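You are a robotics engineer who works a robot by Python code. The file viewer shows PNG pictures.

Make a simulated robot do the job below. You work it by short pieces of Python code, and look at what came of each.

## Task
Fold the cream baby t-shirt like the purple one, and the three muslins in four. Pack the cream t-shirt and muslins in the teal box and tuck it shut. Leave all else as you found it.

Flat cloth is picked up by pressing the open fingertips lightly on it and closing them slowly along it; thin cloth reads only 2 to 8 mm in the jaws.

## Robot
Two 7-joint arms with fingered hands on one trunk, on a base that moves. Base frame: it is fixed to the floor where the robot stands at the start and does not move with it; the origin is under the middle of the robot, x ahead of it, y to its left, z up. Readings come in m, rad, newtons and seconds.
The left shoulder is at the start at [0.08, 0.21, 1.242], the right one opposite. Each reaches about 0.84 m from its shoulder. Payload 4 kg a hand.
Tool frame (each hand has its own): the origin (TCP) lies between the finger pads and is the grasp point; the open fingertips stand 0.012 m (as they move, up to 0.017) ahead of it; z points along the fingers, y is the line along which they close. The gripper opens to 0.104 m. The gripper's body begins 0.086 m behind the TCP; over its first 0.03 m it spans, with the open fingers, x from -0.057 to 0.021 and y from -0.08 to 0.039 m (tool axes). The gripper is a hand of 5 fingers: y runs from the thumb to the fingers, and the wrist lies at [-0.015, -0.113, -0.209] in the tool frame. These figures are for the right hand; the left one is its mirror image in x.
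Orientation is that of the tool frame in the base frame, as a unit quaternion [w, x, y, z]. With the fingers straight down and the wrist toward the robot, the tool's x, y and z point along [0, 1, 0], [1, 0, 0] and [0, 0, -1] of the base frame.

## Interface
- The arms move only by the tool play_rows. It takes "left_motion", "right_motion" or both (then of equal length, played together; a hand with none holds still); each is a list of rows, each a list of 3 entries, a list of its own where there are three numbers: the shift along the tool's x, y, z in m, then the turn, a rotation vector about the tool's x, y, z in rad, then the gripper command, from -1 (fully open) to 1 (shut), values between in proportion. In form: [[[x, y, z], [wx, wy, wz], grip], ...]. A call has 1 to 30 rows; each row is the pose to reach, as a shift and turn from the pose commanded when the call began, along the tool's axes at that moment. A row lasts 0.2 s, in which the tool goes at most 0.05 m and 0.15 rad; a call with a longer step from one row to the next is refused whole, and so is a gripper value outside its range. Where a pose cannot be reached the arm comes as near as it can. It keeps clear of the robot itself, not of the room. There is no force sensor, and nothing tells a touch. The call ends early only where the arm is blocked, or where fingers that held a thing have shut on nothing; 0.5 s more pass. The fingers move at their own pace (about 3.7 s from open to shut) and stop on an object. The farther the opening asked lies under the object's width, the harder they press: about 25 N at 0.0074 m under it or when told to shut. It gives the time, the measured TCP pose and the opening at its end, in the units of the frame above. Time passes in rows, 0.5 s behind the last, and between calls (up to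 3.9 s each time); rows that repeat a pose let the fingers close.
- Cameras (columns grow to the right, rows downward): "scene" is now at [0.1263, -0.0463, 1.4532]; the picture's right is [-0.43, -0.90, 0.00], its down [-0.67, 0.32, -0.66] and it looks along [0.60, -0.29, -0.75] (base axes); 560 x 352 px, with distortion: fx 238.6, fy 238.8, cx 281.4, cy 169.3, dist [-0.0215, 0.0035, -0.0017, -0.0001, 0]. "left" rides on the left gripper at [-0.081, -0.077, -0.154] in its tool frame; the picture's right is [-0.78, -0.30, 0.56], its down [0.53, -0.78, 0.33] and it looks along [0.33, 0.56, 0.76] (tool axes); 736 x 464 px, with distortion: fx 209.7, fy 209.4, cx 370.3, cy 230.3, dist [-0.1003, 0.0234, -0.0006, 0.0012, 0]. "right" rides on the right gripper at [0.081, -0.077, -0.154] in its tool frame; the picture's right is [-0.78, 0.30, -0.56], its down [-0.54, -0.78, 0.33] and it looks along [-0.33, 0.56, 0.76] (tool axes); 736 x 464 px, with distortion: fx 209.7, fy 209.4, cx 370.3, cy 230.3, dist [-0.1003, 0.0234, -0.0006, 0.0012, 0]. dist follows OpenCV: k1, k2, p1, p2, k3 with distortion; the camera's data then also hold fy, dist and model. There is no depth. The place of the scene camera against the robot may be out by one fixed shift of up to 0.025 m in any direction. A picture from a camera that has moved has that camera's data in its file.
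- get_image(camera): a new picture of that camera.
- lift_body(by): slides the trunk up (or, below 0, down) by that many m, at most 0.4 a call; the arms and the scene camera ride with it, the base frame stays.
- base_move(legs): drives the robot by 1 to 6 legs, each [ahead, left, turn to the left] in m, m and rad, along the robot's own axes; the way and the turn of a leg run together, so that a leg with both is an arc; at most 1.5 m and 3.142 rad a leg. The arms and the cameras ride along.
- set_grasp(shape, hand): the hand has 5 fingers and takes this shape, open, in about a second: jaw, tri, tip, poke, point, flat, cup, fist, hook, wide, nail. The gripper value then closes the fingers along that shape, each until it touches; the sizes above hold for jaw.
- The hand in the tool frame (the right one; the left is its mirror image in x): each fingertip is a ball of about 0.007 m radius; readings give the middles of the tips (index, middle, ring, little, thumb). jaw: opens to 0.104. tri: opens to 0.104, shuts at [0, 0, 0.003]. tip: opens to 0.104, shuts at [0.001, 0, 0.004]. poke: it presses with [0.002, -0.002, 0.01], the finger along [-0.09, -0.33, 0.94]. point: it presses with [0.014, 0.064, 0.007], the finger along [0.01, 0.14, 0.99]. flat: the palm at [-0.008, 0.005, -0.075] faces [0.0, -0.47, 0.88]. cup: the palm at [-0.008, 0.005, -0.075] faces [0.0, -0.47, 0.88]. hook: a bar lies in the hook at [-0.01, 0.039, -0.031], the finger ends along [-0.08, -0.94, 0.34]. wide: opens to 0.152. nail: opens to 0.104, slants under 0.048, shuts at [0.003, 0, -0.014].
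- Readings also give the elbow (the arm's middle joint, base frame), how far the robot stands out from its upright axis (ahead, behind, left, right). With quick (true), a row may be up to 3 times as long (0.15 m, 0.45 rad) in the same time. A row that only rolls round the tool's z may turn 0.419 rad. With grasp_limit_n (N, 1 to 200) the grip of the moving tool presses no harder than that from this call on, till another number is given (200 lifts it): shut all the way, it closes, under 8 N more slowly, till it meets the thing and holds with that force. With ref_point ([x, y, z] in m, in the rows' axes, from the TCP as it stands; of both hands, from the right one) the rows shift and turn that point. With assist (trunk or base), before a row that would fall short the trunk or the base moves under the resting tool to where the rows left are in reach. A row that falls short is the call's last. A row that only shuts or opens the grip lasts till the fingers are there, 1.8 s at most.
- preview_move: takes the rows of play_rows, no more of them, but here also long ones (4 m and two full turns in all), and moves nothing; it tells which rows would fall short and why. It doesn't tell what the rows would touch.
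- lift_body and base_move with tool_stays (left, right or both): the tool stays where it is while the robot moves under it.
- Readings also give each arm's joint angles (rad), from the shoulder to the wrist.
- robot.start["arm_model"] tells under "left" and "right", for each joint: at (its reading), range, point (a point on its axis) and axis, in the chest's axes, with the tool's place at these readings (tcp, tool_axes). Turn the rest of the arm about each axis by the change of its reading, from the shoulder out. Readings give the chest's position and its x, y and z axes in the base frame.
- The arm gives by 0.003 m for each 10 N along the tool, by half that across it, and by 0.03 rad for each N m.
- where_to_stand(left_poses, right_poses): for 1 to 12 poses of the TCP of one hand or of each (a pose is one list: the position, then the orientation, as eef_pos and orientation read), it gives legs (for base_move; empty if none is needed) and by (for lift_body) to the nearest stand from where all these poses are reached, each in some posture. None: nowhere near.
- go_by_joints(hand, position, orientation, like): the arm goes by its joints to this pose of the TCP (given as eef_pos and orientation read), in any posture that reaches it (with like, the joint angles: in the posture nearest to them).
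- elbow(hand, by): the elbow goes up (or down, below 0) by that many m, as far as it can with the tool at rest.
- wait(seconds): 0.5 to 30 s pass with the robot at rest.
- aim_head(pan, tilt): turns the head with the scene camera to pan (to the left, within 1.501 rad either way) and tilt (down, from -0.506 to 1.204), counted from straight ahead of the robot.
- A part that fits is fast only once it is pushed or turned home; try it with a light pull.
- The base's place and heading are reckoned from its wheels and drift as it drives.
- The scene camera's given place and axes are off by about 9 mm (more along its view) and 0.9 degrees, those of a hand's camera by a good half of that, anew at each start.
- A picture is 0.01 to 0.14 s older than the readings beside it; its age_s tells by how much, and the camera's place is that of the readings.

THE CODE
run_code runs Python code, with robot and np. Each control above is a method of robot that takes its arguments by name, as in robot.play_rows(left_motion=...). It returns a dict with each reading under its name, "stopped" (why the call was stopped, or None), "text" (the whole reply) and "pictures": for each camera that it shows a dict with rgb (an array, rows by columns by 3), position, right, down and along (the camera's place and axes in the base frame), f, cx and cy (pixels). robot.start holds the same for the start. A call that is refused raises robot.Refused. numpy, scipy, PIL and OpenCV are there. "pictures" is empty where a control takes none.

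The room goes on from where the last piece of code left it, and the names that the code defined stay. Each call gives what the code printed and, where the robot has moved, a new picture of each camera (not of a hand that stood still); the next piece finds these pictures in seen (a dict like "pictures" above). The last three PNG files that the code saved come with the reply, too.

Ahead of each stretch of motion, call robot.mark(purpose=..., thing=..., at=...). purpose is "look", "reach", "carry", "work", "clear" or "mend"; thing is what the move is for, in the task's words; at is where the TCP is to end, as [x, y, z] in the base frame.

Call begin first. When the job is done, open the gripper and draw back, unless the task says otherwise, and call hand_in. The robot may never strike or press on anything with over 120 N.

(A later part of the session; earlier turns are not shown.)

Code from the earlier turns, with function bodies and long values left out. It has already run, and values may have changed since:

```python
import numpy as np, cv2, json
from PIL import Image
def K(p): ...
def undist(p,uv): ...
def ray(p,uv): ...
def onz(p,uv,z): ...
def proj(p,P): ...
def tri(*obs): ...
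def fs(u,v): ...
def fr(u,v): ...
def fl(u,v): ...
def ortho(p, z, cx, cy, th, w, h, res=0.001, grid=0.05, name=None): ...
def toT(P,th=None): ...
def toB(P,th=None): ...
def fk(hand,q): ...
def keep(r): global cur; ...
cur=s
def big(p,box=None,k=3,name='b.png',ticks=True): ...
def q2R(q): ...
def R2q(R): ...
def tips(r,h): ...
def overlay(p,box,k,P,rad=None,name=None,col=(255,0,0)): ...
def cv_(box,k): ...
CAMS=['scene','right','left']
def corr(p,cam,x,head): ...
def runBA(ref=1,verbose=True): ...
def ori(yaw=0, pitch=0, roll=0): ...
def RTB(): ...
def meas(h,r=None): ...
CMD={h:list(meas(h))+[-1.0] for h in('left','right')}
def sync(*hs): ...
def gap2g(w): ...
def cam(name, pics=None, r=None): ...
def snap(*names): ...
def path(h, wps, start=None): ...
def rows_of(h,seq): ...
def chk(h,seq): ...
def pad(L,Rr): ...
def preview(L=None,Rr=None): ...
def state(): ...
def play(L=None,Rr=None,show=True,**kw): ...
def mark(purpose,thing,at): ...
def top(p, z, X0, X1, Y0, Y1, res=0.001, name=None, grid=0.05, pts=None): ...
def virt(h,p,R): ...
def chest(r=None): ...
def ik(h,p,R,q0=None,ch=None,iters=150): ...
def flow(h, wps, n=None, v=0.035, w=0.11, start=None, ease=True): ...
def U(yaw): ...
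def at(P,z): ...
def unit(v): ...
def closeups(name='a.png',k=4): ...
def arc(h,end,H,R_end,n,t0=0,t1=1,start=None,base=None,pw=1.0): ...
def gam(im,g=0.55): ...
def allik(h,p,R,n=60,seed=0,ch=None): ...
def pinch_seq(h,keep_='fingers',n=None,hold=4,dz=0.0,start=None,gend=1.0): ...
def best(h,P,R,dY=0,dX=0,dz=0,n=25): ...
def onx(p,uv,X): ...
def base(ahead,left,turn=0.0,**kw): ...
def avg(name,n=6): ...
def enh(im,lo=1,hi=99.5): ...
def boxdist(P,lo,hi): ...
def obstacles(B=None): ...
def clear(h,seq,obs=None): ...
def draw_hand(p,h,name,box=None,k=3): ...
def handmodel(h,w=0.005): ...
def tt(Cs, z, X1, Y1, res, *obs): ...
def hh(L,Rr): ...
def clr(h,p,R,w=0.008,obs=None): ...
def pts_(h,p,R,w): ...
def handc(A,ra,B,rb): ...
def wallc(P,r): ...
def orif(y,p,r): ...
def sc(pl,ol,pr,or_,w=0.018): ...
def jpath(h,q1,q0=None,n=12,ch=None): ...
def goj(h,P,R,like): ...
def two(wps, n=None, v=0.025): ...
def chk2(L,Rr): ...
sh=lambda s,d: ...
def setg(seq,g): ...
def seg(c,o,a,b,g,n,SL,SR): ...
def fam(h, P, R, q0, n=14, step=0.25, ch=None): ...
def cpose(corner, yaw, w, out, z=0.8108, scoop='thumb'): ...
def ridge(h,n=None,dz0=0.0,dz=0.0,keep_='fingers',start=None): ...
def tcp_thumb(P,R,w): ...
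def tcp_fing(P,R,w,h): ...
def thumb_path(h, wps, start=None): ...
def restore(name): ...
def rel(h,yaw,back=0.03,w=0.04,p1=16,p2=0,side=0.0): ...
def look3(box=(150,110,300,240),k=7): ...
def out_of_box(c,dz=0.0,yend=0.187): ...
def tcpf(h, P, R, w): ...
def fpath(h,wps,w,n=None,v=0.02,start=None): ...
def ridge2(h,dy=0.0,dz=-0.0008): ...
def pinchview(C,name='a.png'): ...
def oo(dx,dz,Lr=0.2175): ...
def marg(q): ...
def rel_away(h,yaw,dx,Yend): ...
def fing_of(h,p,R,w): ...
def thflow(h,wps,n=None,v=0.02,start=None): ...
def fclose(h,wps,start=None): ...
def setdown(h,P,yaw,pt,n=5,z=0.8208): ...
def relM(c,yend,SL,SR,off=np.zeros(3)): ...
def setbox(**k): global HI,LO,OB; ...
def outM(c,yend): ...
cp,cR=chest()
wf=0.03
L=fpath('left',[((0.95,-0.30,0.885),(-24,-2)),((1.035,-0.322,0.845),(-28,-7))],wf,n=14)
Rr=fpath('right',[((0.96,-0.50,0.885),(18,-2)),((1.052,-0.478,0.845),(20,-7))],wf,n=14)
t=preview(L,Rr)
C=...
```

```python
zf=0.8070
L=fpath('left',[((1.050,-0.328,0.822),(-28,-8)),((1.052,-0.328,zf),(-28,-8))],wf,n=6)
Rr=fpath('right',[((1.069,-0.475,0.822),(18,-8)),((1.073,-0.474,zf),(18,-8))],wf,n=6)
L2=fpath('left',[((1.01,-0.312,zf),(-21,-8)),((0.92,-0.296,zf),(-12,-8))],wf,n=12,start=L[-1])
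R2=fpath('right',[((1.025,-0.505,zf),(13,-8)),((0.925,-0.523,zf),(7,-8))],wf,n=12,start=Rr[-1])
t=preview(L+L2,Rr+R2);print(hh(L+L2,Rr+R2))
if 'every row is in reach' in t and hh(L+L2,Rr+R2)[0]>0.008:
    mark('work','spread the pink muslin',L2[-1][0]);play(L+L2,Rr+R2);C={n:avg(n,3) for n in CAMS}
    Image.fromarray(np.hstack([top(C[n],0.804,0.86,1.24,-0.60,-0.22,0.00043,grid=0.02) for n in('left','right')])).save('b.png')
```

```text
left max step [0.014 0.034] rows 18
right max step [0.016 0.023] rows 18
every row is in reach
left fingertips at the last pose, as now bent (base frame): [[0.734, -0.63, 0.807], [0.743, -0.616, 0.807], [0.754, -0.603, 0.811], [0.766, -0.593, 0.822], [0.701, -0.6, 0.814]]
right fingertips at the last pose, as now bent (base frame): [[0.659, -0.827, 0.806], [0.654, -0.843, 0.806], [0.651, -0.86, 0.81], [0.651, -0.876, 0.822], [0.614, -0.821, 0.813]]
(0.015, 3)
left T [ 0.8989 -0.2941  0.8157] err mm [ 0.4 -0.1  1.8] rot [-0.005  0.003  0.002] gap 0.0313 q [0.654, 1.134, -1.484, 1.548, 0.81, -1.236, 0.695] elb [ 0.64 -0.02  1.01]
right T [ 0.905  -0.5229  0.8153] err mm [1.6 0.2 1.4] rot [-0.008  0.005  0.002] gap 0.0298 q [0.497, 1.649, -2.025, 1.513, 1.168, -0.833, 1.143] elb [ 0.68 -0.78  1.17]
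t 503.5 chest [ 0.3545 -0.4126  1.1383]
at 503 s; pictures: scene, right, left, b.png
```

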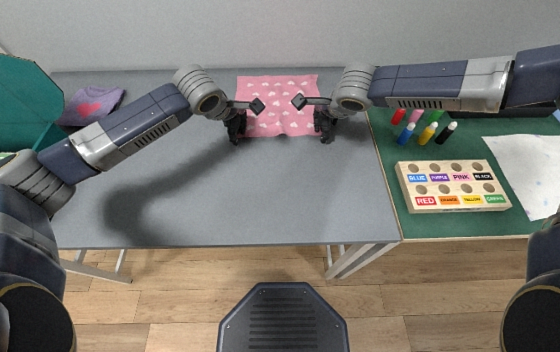

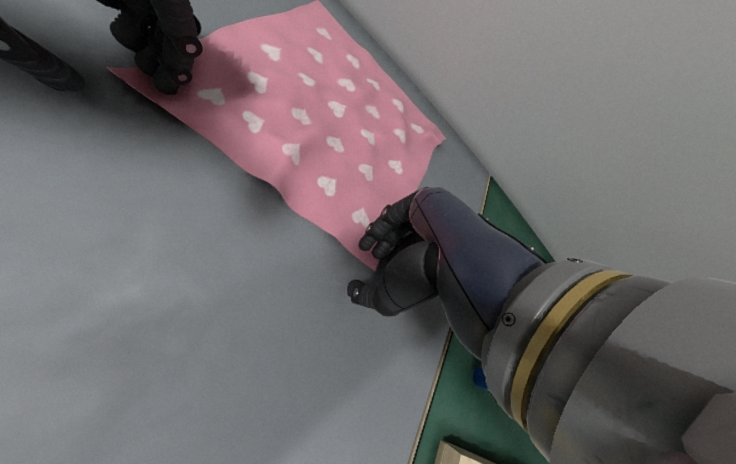

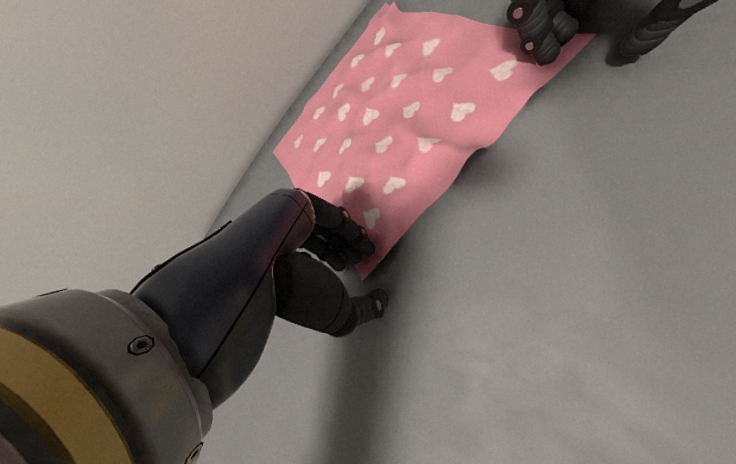

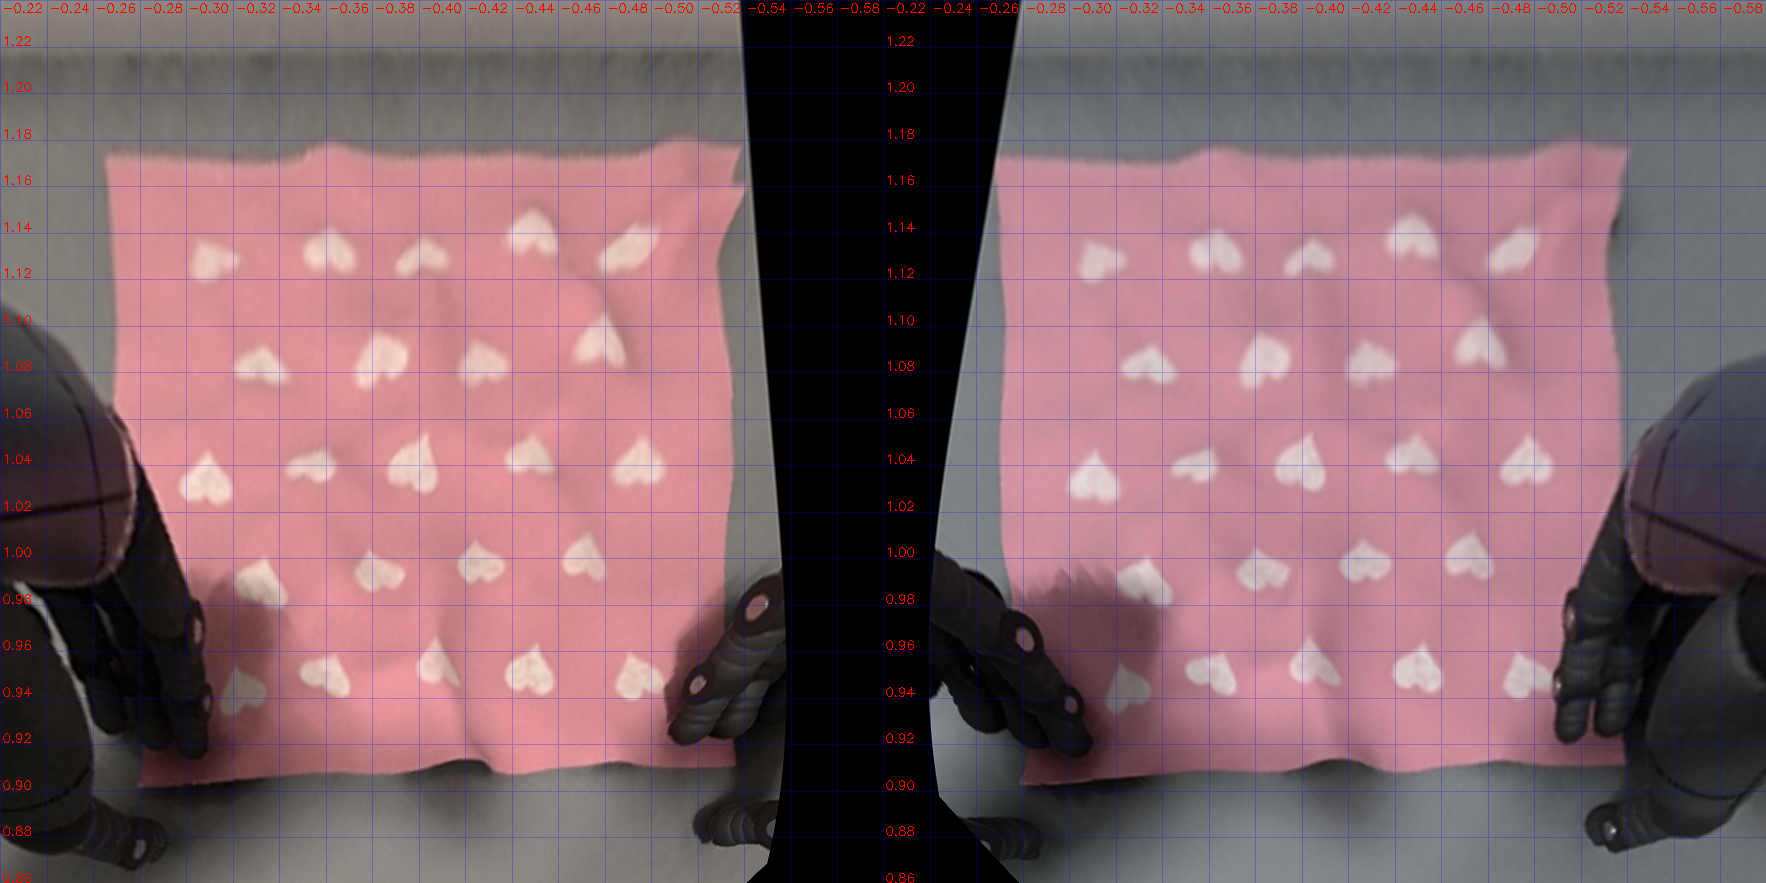

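```python
L=fpath('left',[((0.888,-0.292,zf),(-7,-8)),((0.853,-0.291,zf),(-4,-8))],wf,n=6)
Rr=fpath('right',[((0.888,-0.526,zf),(4,-8)),((0.853,-0.527,zf),(2,-8))],wf,n=6)
t=preview(L,Rr);print(hh(L,Rr))
if 'every row is in reach' in t and hh(L,Rr)[0]>0.008:
    play(L,Rr);zc={h:CMD[h][0][2] for h in CMD}
    base(-0.212,0.0)
    for h in CMD: CMD[h][0][2]=zc[h]
    C={n:avg(n,3) for n in CAMS}
    Image.fromarray(np.hstack([top(C[n],0.804,0.57,0.95,-0.60,-0.22,0.00043,grid=0.02) for n in('left','right')])).save('b.png')
    print(toT(tips(cur,'left'))[[0,1,4]],toT(tips(cur,'right'))[[0,1,4]])
```

```text
left max step [0.013 0.035] rows 6
right max step [0.014 0.02 ] rows 6
every row is in reach
left fingertips at the last pose, as now bent (base frame): [[0.675, -0.6, 0.807], [0.683, -0.586, 0.807], [0.691, -0.571, 0.811], [0.701, -0.559, 0.822], [0.638, -0.576, 0.814]]
right fingertips at the last pose, as now bent (base frame): [[0.591, -0.803, 0.806], [0.586, -0.819, 0.806], [0.581, -0.836, 0.81], [0.579, -0.851, 0.822], [0.548, -0.793, 0.813]]
(0.028, 5)
left T [ 0.832  -0.2923  0.8151] err mm [ 0.6 -0.3  1.2] rot [-0.008 -0.003  0.005] gap 0.0319 q [0.77, 1.061, -1.567, 1.826, 0.656, -1.393, 0.967] elb [ 0.61 -0.01  0.99]
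right T [ 0.8322 -0.525   0.8157] err mm [0.7 0.2 1.8] rot [-0.011  0.001 -0.003] gap 0.0291 q [0.572, 1.669, -2.037, 1.812, 0.97, -0.965, 1.485] elb [ 0.67 -0.8   1.18]
t 505.2 chest [ 0.3542 -0.4127  1.1374]
left T [ 0.6182 -0.2934  0.8148] err mm [0. 0. 0.] rot [0. 0. 0.] gap 0.0325 q [0.768, 1.061, -1.567, 1.824, 0.658, -1.395, 0.965] elb [ 0.39 -0.01  0.99]
right T [ 0.6175 -0.5267  0.8149] err mm [0. 0. 0.] rot [0. 0. 0.] gap 0.0301 q [0.572, 1.669, -2.039, 1.808, 0.976, -0.967, 1.482] elb [ 0.46 -0.8   1.18]
t 507.4 chest [ 0.1401 -0.4135  1.1373]
[-0.03, -0.4357, -0.398]
[[ 0.6398 -0.3015  0.8091]
 [ 0.6397 -0.2839  0.8081]
 [ 0.5952 -0.2922  0.815 ]] [[ 0.6372 -0.5206  0.8079]
 [ 0.6399 -0.5364  0.8075]
 [ 0.594  -0.5275  0.8143]]
at 508 s; pictures: scene, right, left, b.png
```

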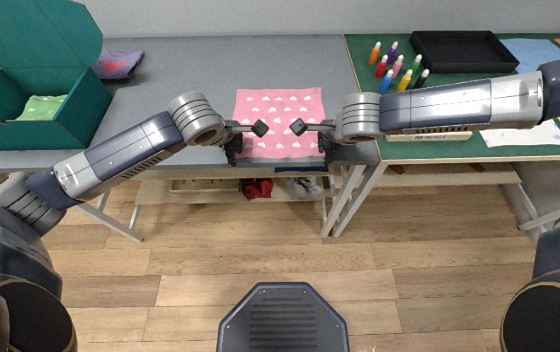

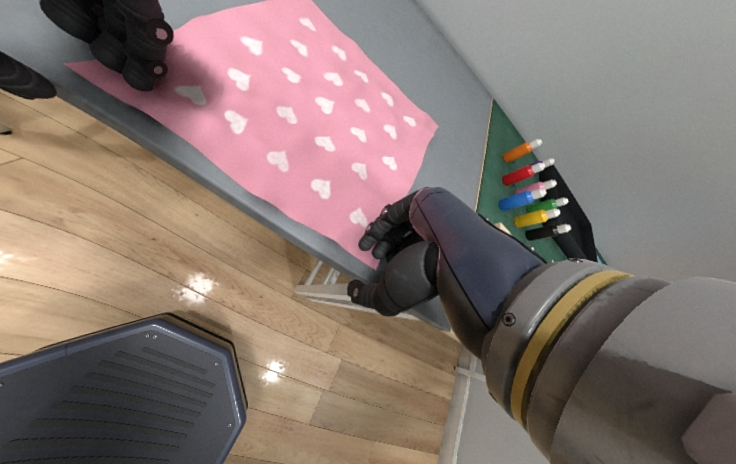

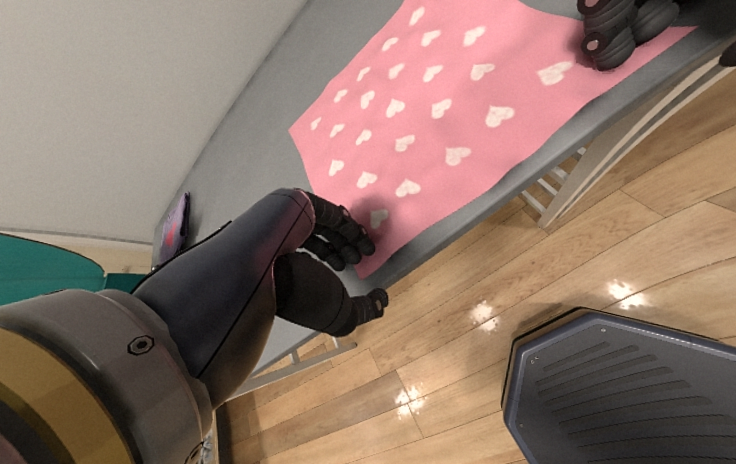

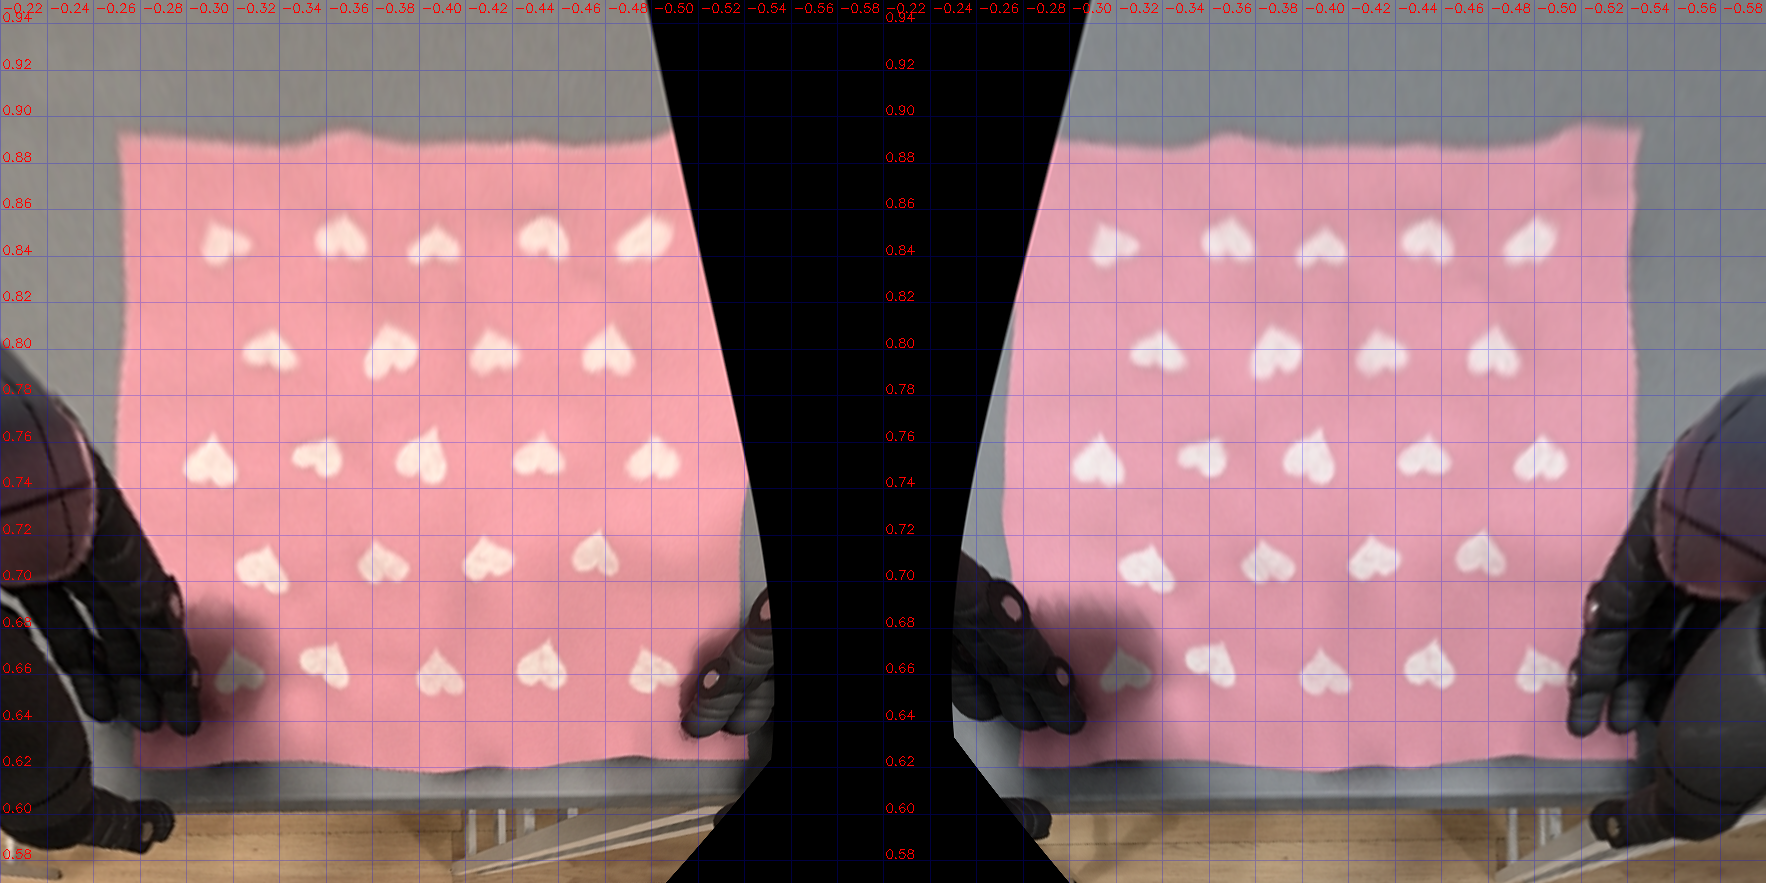

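```python
def fway(h,wps,n=None,start=None,v=0.02): return flow(h,[(tcpf(h,P,ori(*o_),w),ori(*o_),gap2g(w)) for P,o_,w in wps],n=n,v=v,start=start)
L=fway('left',[((0.640,-0.292,0.816),(-3,0),0.035),((0.644,-0.290,0.818),(0,28),0.052),((0.6475,-0.2885,0.8125),(0,40),0.057),((0.6475,-0.2885,0.8083),(0,40),0.057)],n=13)
Rr=fway('right',[((0.640,-0.529,0.816),(2,0),0.035),((0.646,-0.530,0.818),(0,28),0.052),((0.650,-0.5315,0.8125),(0,40),0.057),((0.650,-0.5315,0.8083),(0,40),0.057)],n=13)
def thumb_of(p,R,g): w=(1-g)/2*0.104;return p+R@np.array([0,-(w/2+0.0078),0.002])
print(np.array([thumb_of(*x) for x in L]).round(3)[:,[0,2]].T)
Lc_=fclose('left',[((0.6135,-0.2885,0.8086),0.012,10),((0.6105,-0.2885,0.8086),0,1),((0.607,-0.2885,0.8088),0,2),((0.607,-0.2885,0.8088),0,1)],start=L[-1])
Rc_=fclose('right',[((0.6155,-0.5315,0.8086),0.012,10),((0.6125,-0.5315,0.8086),0,1),((0.609,-0.5315,0.8088),0,2),((0.609,-0.5315,0.8088),0,1)],start=Rr[-1])
t=preview(L+Lc_,Rr+Rc_);print(hh(L,Rr))
```

```text
[[0.593 0.591 0.589 0.588 0.586 0.585 0.584 0.584 0.584 0.586 0.589 0.591 0.591]
 [0.817 0.818 0.817 0.814 0.81  0.805 0.8   0.794 0.788 0.782 0.775 0.769 0.763]]
left max step [0.005 0.082] rows 27
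right max step [0.005 0.082] rows 27
every row is in reach
left fingertips at the last pose, as now bent (base frame): [[0.459, -0.509, 0.818], [0.466, -0.494, 0.818], [0.47, -0.477, 0.822], [0.47, -0.461, 0.833], [0.429, -0.491, 0.79]]
right fingertips at the last pose, as now bent (base frame): [[0.374, -0.718, 0.818], [0.368, -0.734, 0.818], [0.36, -0.75, 0.822], [0.349, -0.761, 0.832], [0.34, -0.711, 0.79]]
(0.023, 8)
at 508 s; pictures: scene
```

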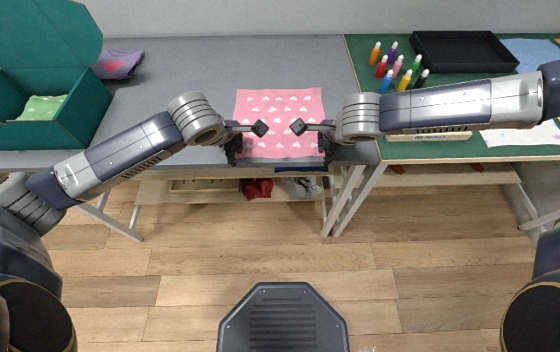

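```python
zf=0.8073
L=fway('left',[((0.640,-0.292,0.816),(-3,0),0.035),((0.644,-0.290,0.818),(0,28),0.052),((0.6475,-0.2885,0.8125),(0,40),0.057),((0.6475,-0.2885,zf),(0,40),0.057)],n=13)
Rr=fway('right',[((0.640,-0.529,0.816),(2,0),0.035),((0.646,-0.530,0.818),(0,28),0.052),((0.650,-0.5315,0.8125),(0,40),0.057),((0.650,-0.5315,zf),(0,40),0.057)],n=13)
L+=fclose('left',[((0.6225,-0.2885,zf),0.024,8)],start=L[-1]);Rr+=fclose('right',[((0.6245,-0.5315,zf),0.024,8)],start=Rr[-1])
mark('reach','pink muslin, pinch the near corners',L[-1][0]);play(L,Rr,grasp_limit_n=8);C={n:avg(n,3) for n in CAMS}
a=gam(big(C['left'],(310,210,450,330),6,None));b=gam(big(C['right'],(290,210,430,330),6,None));Image.fromarray(np.hstack([a,b])).save('a.png')
print(toT(tips(cur,'left'))[[0,1,4]],toT(tips(cur,'right'))[[0,1,4]]);top(C['scene'],0.804,0.57,0.95,-0.60,-0.22,0.0006,grid=0.02,name='b.png');
```

```text
left T [ 0.6054 -0.2911  0.799 ] err mm [ 0.1 -0.1  1.1] rot [0.004 0.001 0.001] gap 0.027 q [1.199, 0.773, -2.356, 1.939, -0.876, -1.176, 1.698] elb [0.29 0.01 0.93]
right T [ 0.6079 -0.529   0.799 ] err mm [ 0.5 -0.   1.1] rot [-0.002  0.001 -0.002] gap 0.0242 q [0.621, 1.176, -2.45, 1.92, -0.531, -1.576, 2.155] elb [ 0.44 -0.8   1.03]
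t 512.4 chest [ 0.14   -0.4133  1.1364]
[[ 0.6223 -0.2972  0.8078]
 [ 0.6235 -0.2805  0.8083]
 [ 0.5929 -0.2913  0.7852]] [[ 0.6244 -0.5219  0.8076]
 [ 0.625  -0.5398  0.8087]
 [ 0.5956 -0.529   0.785 ]]
at 512 s; pictures: scene, right, left, a.png, b.png
```

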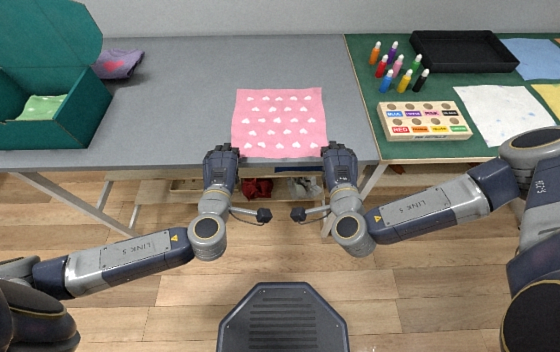

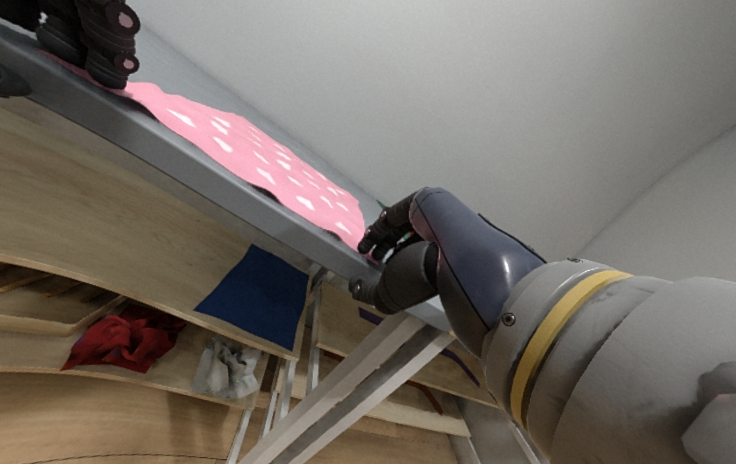

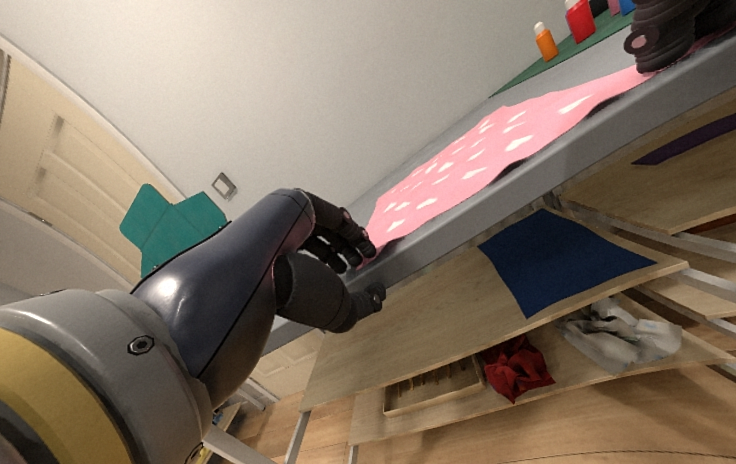

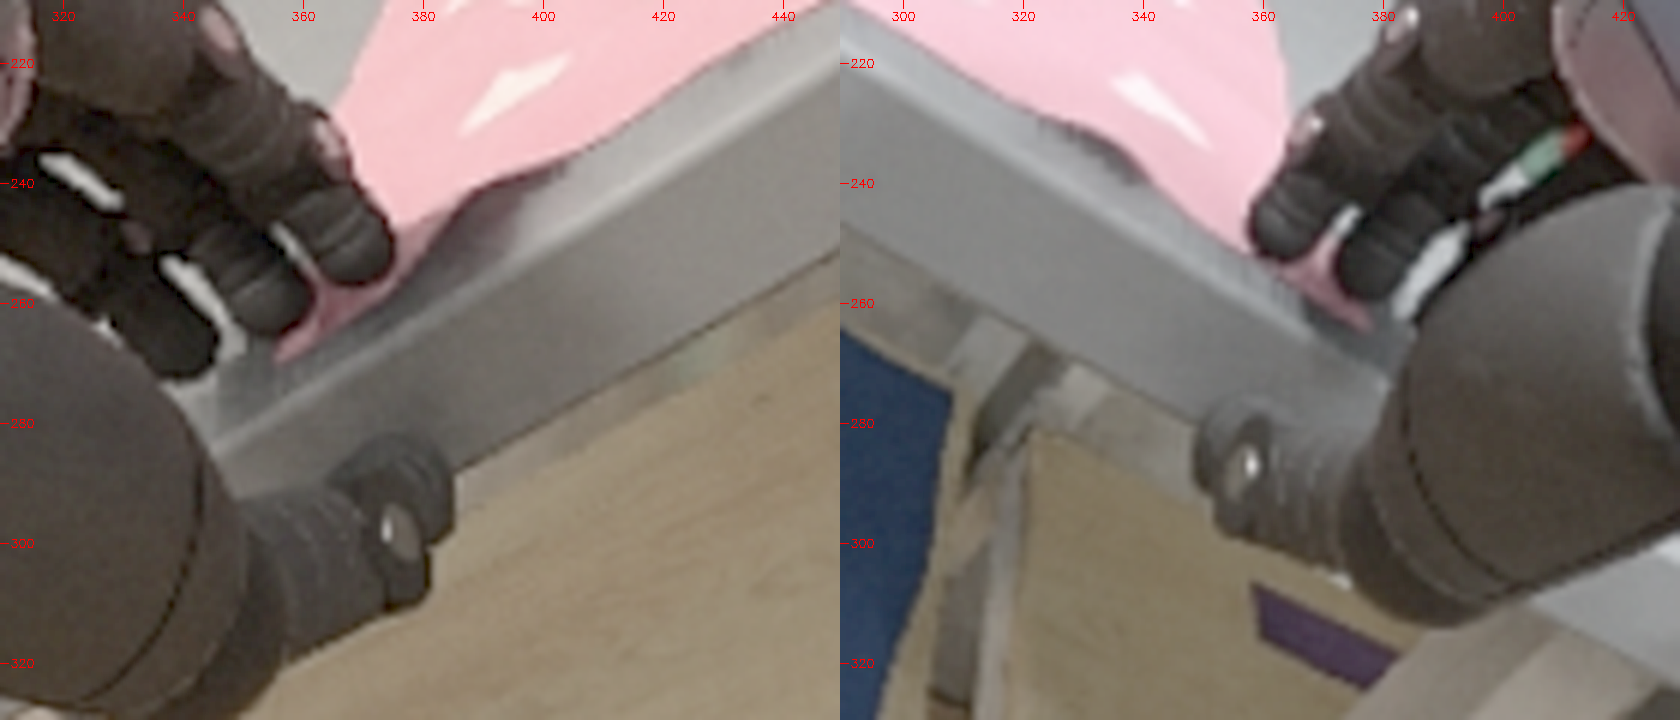

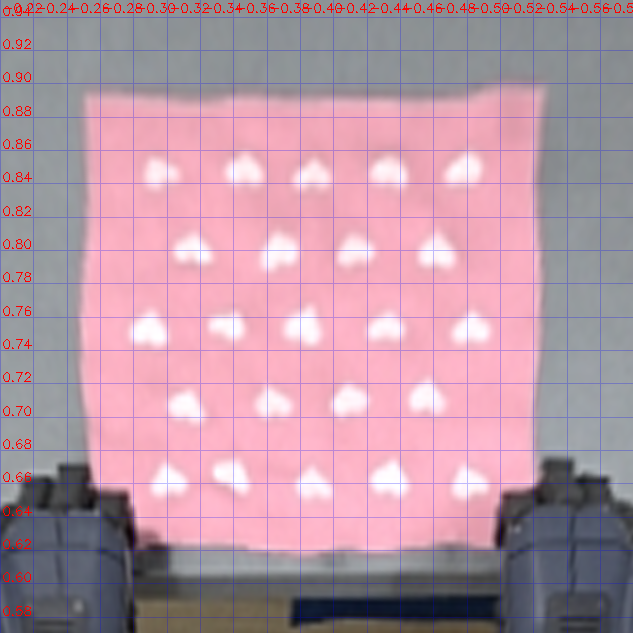

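```python
zf=0.8070
L=fway('left',[((0.628,-0.289,0.817),(0,32),0.026),((0.641,-0.291,0.817),(-3,-2),0.028),((0.643,-0.2915,zf),(-3,-6),0.028)],n=11)
Rr=fway('right',[((0.630,-0.531,0.817),(0,32),0.026),((0.643,-0.529,0.817),(2,-2),0.028),((0.645,-0.5285,zf),(2,-6),0.028)],n=11)
L+=fway('left',[((0.612,-0.2905,zf),(-3,-6),0.028)],n=5,start=L[-1]);Rr+=fway('right',[((0.6135,-0.5295,zf),(2,-6),0.028)],n=5,start=Rr[-1])
print(np.array([thumb_of(*x) for x in L]).round(3)[:,[0,2]].T);t=preview(L,Rr);print(hh(L,Rr))
if 'every row is in reach' in t:
    mark('mend','pink muslin: the fingers slid, draw the corners over the edge',L[-1][0]);play(L,Rr);C={n:avg(n,3) for n in CAMS}
    Image.fromarray(np.hstack([top(C[n],0.803,0.56,0.92,-0.60,-0.22,0.00063,grid=0.02) for n in CAMS])).save('b.png')
```

```text
[[0.592 0.592 0.593 0.593 0.594 0.594 0.595 0.596 0.597 0.599 0.6   0.595 0.589 0.581 0.574 0.569]
 [0.789 0.795 0.799 0.803 0.807 0.811 0.815 0.817 0.819 0.82  0.813 0.813 0.813 0.813 0.813 0.813]]
left max step [0.008 0.09 ] rows 16
right max step [0.008 0.089] rows 16
every row is in reach
left fingertips at the last pose, as now bent (base frame): [[0.451, -0.508, 0.808], [0.459, -0.493, 0.808], [0.466, -0.479, 0.812], [0.475, -0.467, 0.824], [0.42, -0.487, 0.814]]
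right fingertips at the last pose, as now bent (base frame): [[0.366, -0.713, 0.808], [0.362, -0.73, 0.808], [0.355, -0.745, 0.811], [0.353, -0.761, 0.824], [0.331, -0.707, 0.813]]
(0.025, 1)
left T [ 0.5914 -0.2921  0.8151] err mm [ 0.2 -0.2  2.1] rot [ 0.001 -0.002  0.   ] gap 0.0279 q [0.833, 0.986, -1.6, 1.943, 0.552, -1.454, 1.007] elb [ 0.37 -0.01  0.97]
right T [ 0.5929 -0.5278  0.8145] err mm [ 0.2 -0.1  1.5] rot [-0.     0.004  0.001] gap 0.0282 q [0.632, 1.602, -2.009, 1.92, 0.843, -1.056, 1.548] elb [ 0.45 -0.82  1.16]
t 516.1 chest [ 0.1403 -0.4134  1.1375]
at 516 s; pictures: scene, right, left, b.png
```

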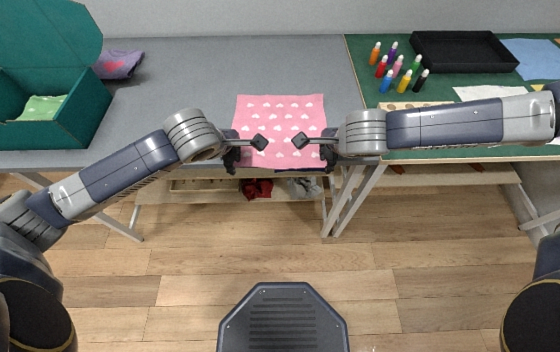

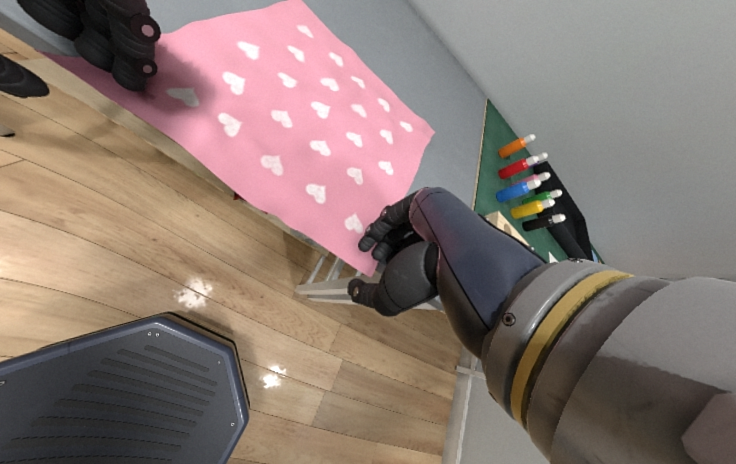

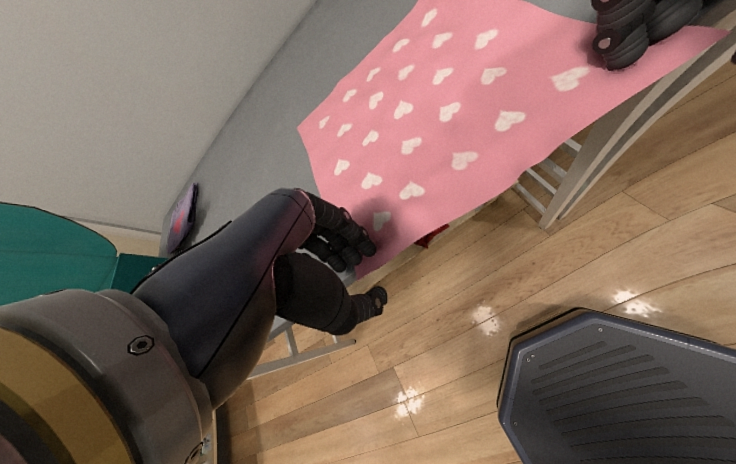

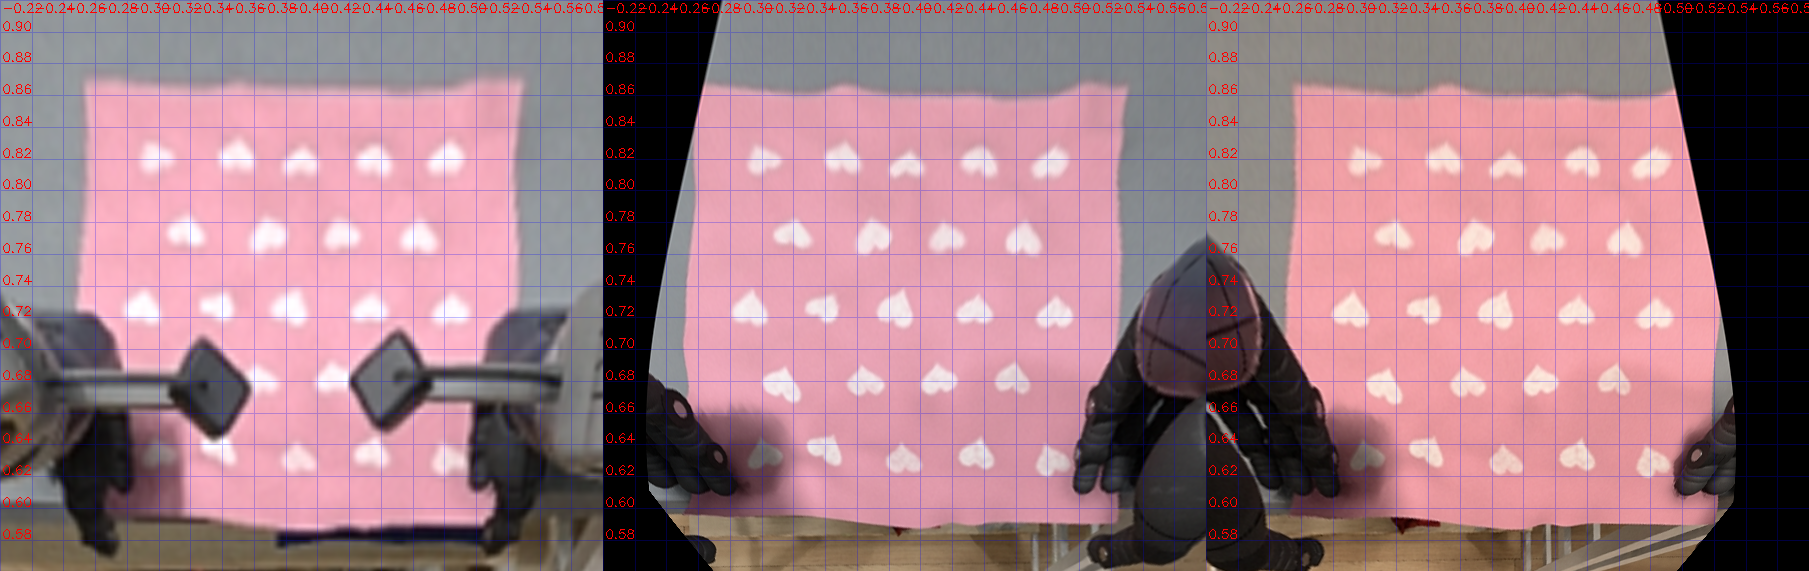

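```python
wa=0.034
L=fway('left',[((0.608,-0.2905,zf),(-3,-6),0.028)],n=2);Rr=[tuple(CMD['right'])]*2
L+=fway('left',[((0.609,-0.290,0.816),(-2,0),0.030),((0.612,-0.288,0.818),(0,30),wa),((0.618,-0.2865,0.8155),(0,41),wa),((0.632,-0.2865,0.8135),(0,41),wa)],n=13,start=L[-1])
Rr+=fway('right',[((0.6135,-0.5295,0.816),(1,0),0.030),((0.613,-0.531,0.818),(0,30),wa),((0.618,-0.532,0.8155),(0,41),wa),((0.632,-0.532,0.8145),(0,41),wa)],n=13,start=Rr[-1])
print(np.array([thumb_of(*x) for x in L]).round(3)[:,[0,2]].T);t=preview(L,Rr);print(hh(L,Rr))
if 'every row is in reach' in t:
    mark('reach','pink muslin, pinch the near corners',L[-1][0]);play(L,Rr);C={n:avg(n,3) for n in CAMS}
    a=gam(big(C['left'],(310,210,450,330),6,None));b=gam(big(C['right'],(290,210,430,330),6,None));Image.fromarray(np.hstack([a,b])).save('a.png')
```

```text
[[0.567 0.565 0.565 0.564 0.564 0.564 0.564 0.565 0.566 0.568 0.569 0.573 0.578 0.584 0.594]
 [0.813 0.813 0.816 0.818 0.816 0.814 0.81  0.806 0.802 0.798 0.794 0.79  0.786 0.784 0.783]]
left max step [0.01  0.085] rows 15
right max step [0.01  0.085] rows 15
every row is in reach
left fingertips at the last pose, as now bent (base frame): [[0.471, -0.512, 0.812], [0.477, -0.496, 0.812], [0.481, -0.481, 0.815], [0.481, -0.464, 0.826], [0.443, -0.494, 0.785]]
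right fingertips at the last pose, as now bent (base frame): [[0.384, -0.723, 0.813], [0.377, -0.739, 0.813], [0.369, -0.754, 0.815], [0.357, -0.765, 0.826], [0.351, -0.716, 0.786]]
(0.026, 9)
left T [ 0.6115 -0.289   0.801 ] err mm [ 0.3 -0.   0.5] rot [ 0.002 -0.004  0.   ] gap 0.0347 q [1.18, 0.791, -2.346, 1.927, -0.887, -1.176, 1.73] elb [0.29 0.01 0.94]
right T [ 0.6115 -0.5289  0.802 ] err mm [0.3 0.6 0.5] rot [ 0.004  0.002 -0.005] gap 0.0332 q [0.621, 1.182, -2.443, 1.916, -0.534, -1.571, 2.152] elb [ 0.44 -0.8   1.04]
t 519.6 chest [ 0.1404 -0.4133  1.1363]
at 520 s; pictures: scene, right, left, a.png
```

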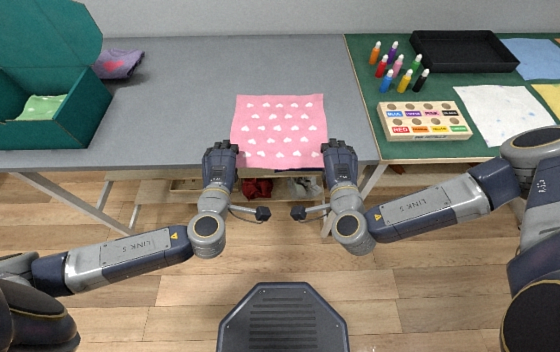

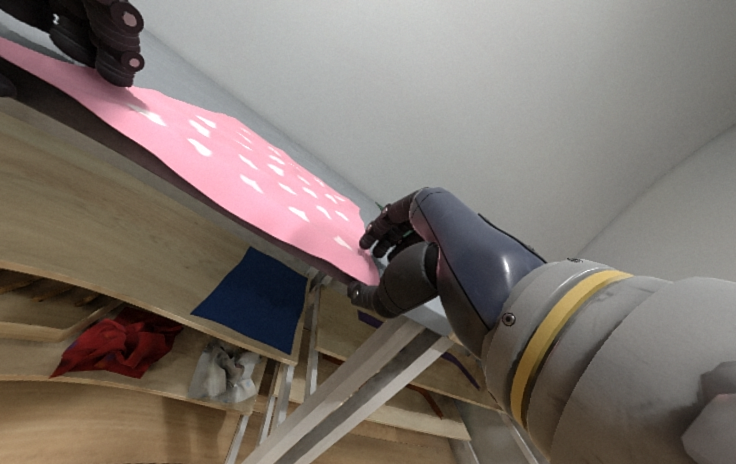

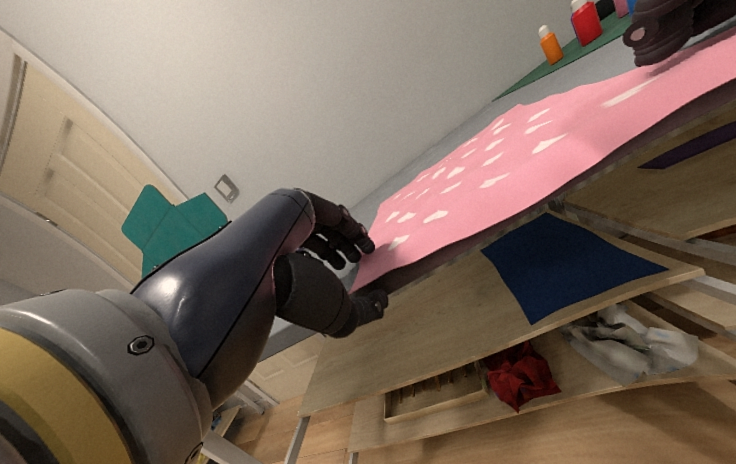

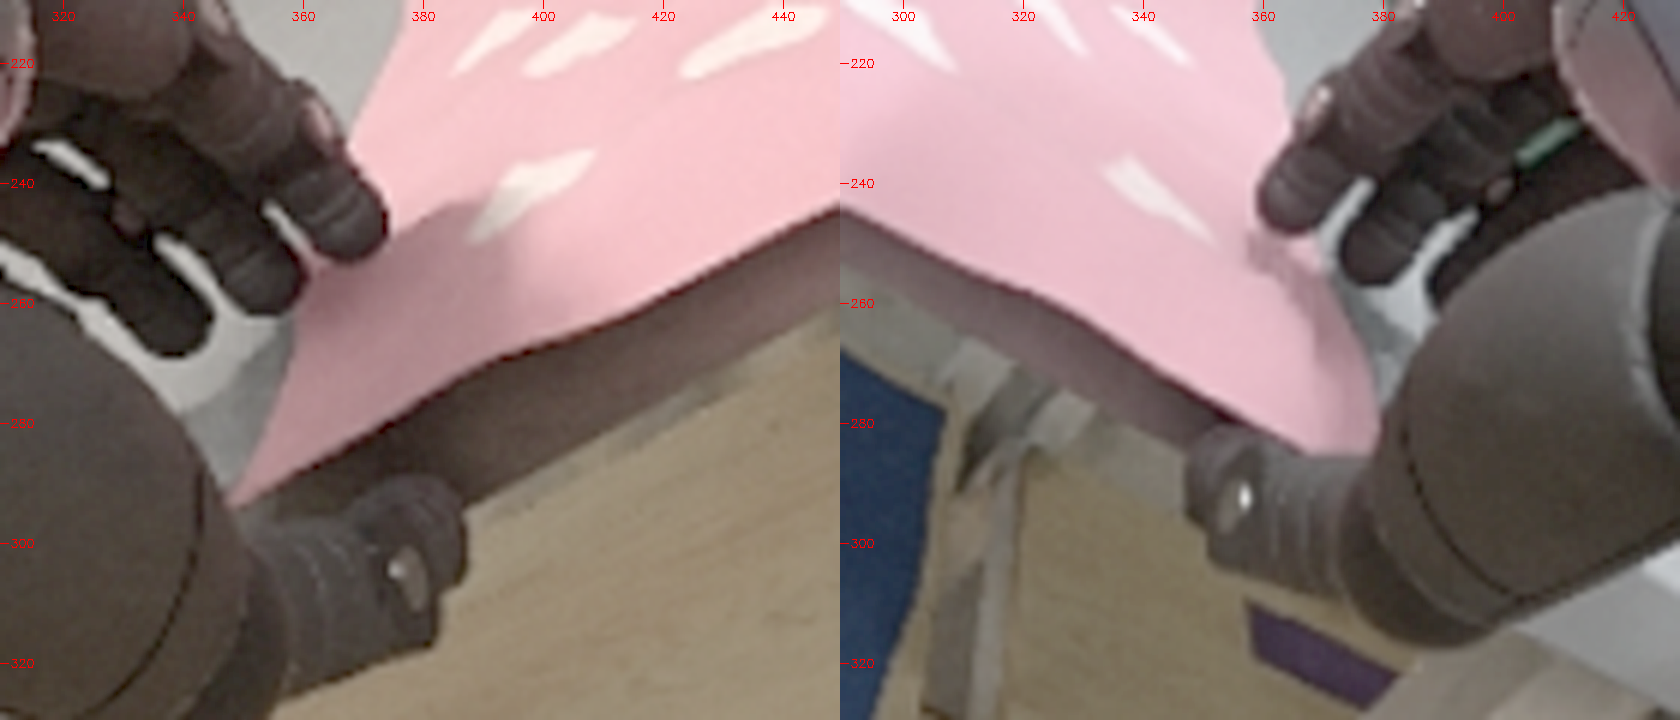

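```python
import inspect, linecache
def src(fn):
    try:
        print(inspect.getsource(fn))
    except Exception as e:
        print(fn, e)
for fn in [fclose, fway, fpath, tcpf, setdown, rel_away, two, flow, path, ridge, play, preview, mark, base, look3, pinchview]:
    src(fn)
state()
```

```text
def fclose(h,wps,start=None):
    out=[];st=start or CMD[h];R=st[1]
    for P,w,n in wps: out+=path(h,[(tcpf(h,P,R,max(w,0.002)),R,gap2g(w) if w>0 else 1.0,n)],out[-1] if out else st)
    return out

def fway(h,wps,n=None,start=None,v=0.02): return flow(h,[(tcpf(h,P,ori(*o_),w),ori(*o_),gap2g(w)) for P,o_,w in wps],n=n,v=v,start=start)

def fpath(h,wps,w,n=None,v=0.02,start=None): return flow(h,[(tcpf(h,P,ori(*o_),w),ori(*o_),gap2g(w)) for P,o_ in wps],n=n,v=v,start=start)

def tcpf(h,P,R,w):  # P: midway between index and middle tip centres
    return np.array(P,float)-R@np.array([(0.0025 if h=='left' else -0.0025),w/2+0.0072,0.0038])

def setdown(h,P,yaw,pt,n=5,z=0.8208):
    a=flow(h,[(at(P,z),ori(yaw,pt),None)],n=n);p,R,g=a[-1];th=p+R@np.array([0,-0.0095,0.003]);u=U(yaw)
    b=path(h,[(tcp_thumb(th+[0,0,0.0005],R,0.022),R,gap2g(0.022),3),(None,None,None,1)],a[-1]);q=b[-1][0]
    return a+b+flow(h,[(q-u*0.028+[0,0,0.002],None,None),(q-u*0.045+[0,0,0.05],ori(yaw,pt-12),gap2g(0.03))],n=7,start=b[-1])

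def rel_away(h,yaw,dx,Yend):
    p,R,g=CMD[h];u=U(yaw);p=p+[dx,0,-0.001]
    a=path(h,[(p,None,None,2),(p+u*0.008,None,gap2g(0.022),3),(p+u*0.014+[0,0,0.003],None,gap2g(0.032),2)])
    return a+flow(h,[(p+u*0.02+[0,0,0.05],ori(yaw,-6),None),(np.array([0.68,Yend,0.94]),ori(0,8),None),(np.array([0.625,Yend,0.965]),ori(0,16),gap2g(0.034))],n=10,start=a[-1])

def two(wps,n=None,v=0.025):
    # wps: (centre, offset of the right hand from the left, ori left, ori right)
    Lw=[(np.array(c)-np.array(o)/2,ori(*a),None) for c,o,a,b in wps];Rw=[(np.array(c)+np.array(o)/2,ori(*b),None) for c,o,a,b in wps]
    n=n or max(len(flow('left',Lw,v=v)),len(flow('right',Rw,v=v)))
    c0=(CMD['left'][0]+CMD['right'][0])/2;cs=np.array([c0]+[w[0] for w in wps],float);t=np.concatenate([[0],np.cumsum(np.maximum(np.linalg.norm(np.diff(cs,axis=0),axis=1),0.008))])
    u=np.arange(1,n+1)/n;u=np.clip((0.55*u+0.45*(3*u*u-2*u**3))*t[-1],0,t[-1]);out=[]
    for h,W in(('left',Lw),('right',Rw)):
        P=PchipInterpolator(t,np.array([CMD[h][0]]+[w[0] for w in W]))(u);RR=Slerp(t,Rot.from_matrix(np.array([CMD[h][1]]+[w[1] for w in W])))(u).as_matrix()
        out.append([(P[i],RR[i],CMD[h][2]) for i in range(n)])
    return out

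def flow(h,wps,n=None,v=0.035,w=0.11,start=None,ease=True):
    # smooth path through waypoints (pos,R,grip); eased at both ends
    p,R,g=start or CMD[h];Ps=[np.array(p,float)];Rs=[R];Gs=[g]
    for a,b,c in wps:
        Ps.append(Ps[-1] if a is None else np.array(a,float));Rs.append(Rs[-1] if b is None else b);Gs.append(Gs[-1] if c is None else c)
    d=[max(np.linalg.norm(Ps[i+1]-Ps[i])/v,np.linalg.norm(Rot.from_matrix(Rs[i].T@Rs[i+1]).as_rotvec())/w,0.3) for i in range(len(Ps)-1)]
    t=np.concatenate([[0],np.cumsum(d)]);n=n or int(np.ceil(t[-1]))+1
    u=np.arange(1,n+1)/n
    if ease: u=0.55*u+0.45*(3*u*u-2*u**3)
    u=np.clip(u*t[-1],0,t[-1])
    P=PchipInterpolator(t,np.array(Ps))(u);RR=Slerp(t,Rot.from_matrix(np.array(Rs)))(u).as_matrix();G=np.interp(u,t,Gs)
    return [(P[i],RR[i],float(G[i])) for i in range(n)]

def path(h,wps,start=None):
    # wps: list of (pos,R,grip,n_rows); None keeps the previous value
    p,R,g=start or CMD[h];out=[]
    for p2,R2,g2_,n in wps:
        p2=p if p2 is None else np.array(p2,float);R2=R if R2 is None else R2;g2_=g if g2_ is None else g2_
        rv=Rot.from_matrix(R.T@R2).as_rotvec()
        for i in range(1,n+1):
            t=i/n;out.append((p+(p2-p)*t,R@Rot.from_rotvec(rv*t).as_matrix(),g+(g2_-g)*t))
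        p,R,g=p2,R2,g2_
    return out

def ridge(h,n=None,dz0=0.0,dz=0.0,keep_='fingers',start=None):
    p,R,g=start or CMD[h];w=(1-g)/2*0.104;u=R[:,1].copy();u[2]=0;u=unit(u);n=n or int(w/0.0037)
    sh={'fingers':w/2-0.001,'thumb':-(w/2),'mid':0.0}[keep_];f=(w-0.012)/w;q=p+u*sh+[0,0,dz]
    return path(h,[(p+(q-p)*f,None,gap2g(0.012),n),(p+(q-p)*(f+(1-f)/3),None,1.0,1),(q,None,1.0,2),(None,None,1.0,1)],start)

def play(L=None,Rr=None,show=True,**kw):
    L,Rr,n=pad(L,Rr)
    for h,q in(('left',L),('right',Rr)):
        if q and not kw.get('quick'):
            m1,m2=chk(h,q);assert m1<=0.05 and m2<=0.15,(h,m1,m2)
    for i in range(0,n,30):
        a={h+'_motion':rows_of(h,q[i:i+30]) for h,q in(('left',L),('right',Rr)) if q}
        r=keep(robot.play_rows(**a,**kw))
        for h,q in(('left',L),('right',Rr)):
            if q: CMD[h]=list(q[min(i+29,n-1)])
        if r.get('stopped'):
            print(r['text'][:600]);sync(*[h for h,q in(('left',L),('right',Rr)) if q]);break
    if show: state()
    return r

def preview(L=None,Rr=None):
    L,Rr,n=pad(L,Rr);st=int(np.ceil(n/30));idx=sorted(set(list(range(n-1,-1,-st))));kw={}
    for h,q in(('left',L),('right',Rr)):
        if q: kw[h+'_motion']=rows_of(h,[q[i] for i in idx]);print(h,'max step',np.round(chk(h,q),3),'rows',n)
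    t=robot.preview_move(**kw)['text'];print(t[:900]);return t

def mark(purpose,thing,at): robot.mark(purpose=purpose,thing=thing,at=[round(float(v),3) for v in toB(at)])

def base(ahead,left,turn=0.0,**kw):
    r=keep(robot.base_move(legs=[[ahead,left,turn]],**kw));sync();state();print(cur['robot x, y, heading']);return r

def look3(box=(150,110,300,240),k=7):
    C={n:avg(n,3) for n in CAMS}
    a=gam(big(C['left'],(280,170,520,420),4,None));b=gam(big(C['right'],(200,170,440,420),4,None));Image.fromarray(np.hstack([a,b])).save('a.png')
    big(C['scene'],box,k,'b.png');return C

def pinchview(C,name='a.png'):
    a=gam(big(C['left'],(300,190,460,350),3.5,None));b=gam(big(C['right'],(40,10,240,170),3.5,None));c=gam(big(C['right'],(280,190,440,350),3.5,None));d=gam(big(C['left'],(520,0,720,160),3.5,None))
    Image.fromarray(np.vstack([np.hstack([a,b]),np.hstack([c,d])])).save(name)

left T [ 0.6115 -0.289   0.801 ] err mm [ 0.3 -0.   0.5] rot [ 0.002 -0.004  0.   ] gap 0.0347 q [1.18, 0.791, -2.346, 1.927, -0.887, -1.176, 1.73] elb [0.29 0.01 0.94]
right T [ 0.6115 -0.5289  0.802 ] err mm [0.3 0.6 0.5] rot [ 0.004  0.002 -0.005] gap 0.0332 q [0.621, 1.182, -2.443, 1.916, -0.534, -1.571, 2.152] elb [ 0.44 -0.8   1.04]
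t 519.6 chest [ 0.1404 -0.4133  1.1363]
at 520 s; pictures: none, as the robot has not moved
```

```python
C=look3()
pinchview(C,'c.png')
print(toT(tips(cur,'left')) if False else '')
for h in('left','right'): print(h,np.round(toT(tips(cur,h)),4))
```

```text
left [[ 0.6318 -0.2945  0.8133]
 [ 0.6322 -0.278   0.8139]
 [ 0.63   -0.2616  0.8159]
 [ 0.6236 -0.2457  0.8271]
 [ 0.5954 -0.2894  0.7826]]
right [[ 0.6319 -0.5229  0.8135]
 [ 0.6318 -0.5395  0.815 ]
 [ 0.6302 -0.5569  0.8182]
 [ 0.6233 -0.5719  0.8285]
 [ 0.5953 -0.5298  0.7843]]
at 520 s; pictures: a.png, b.png, c.png
```

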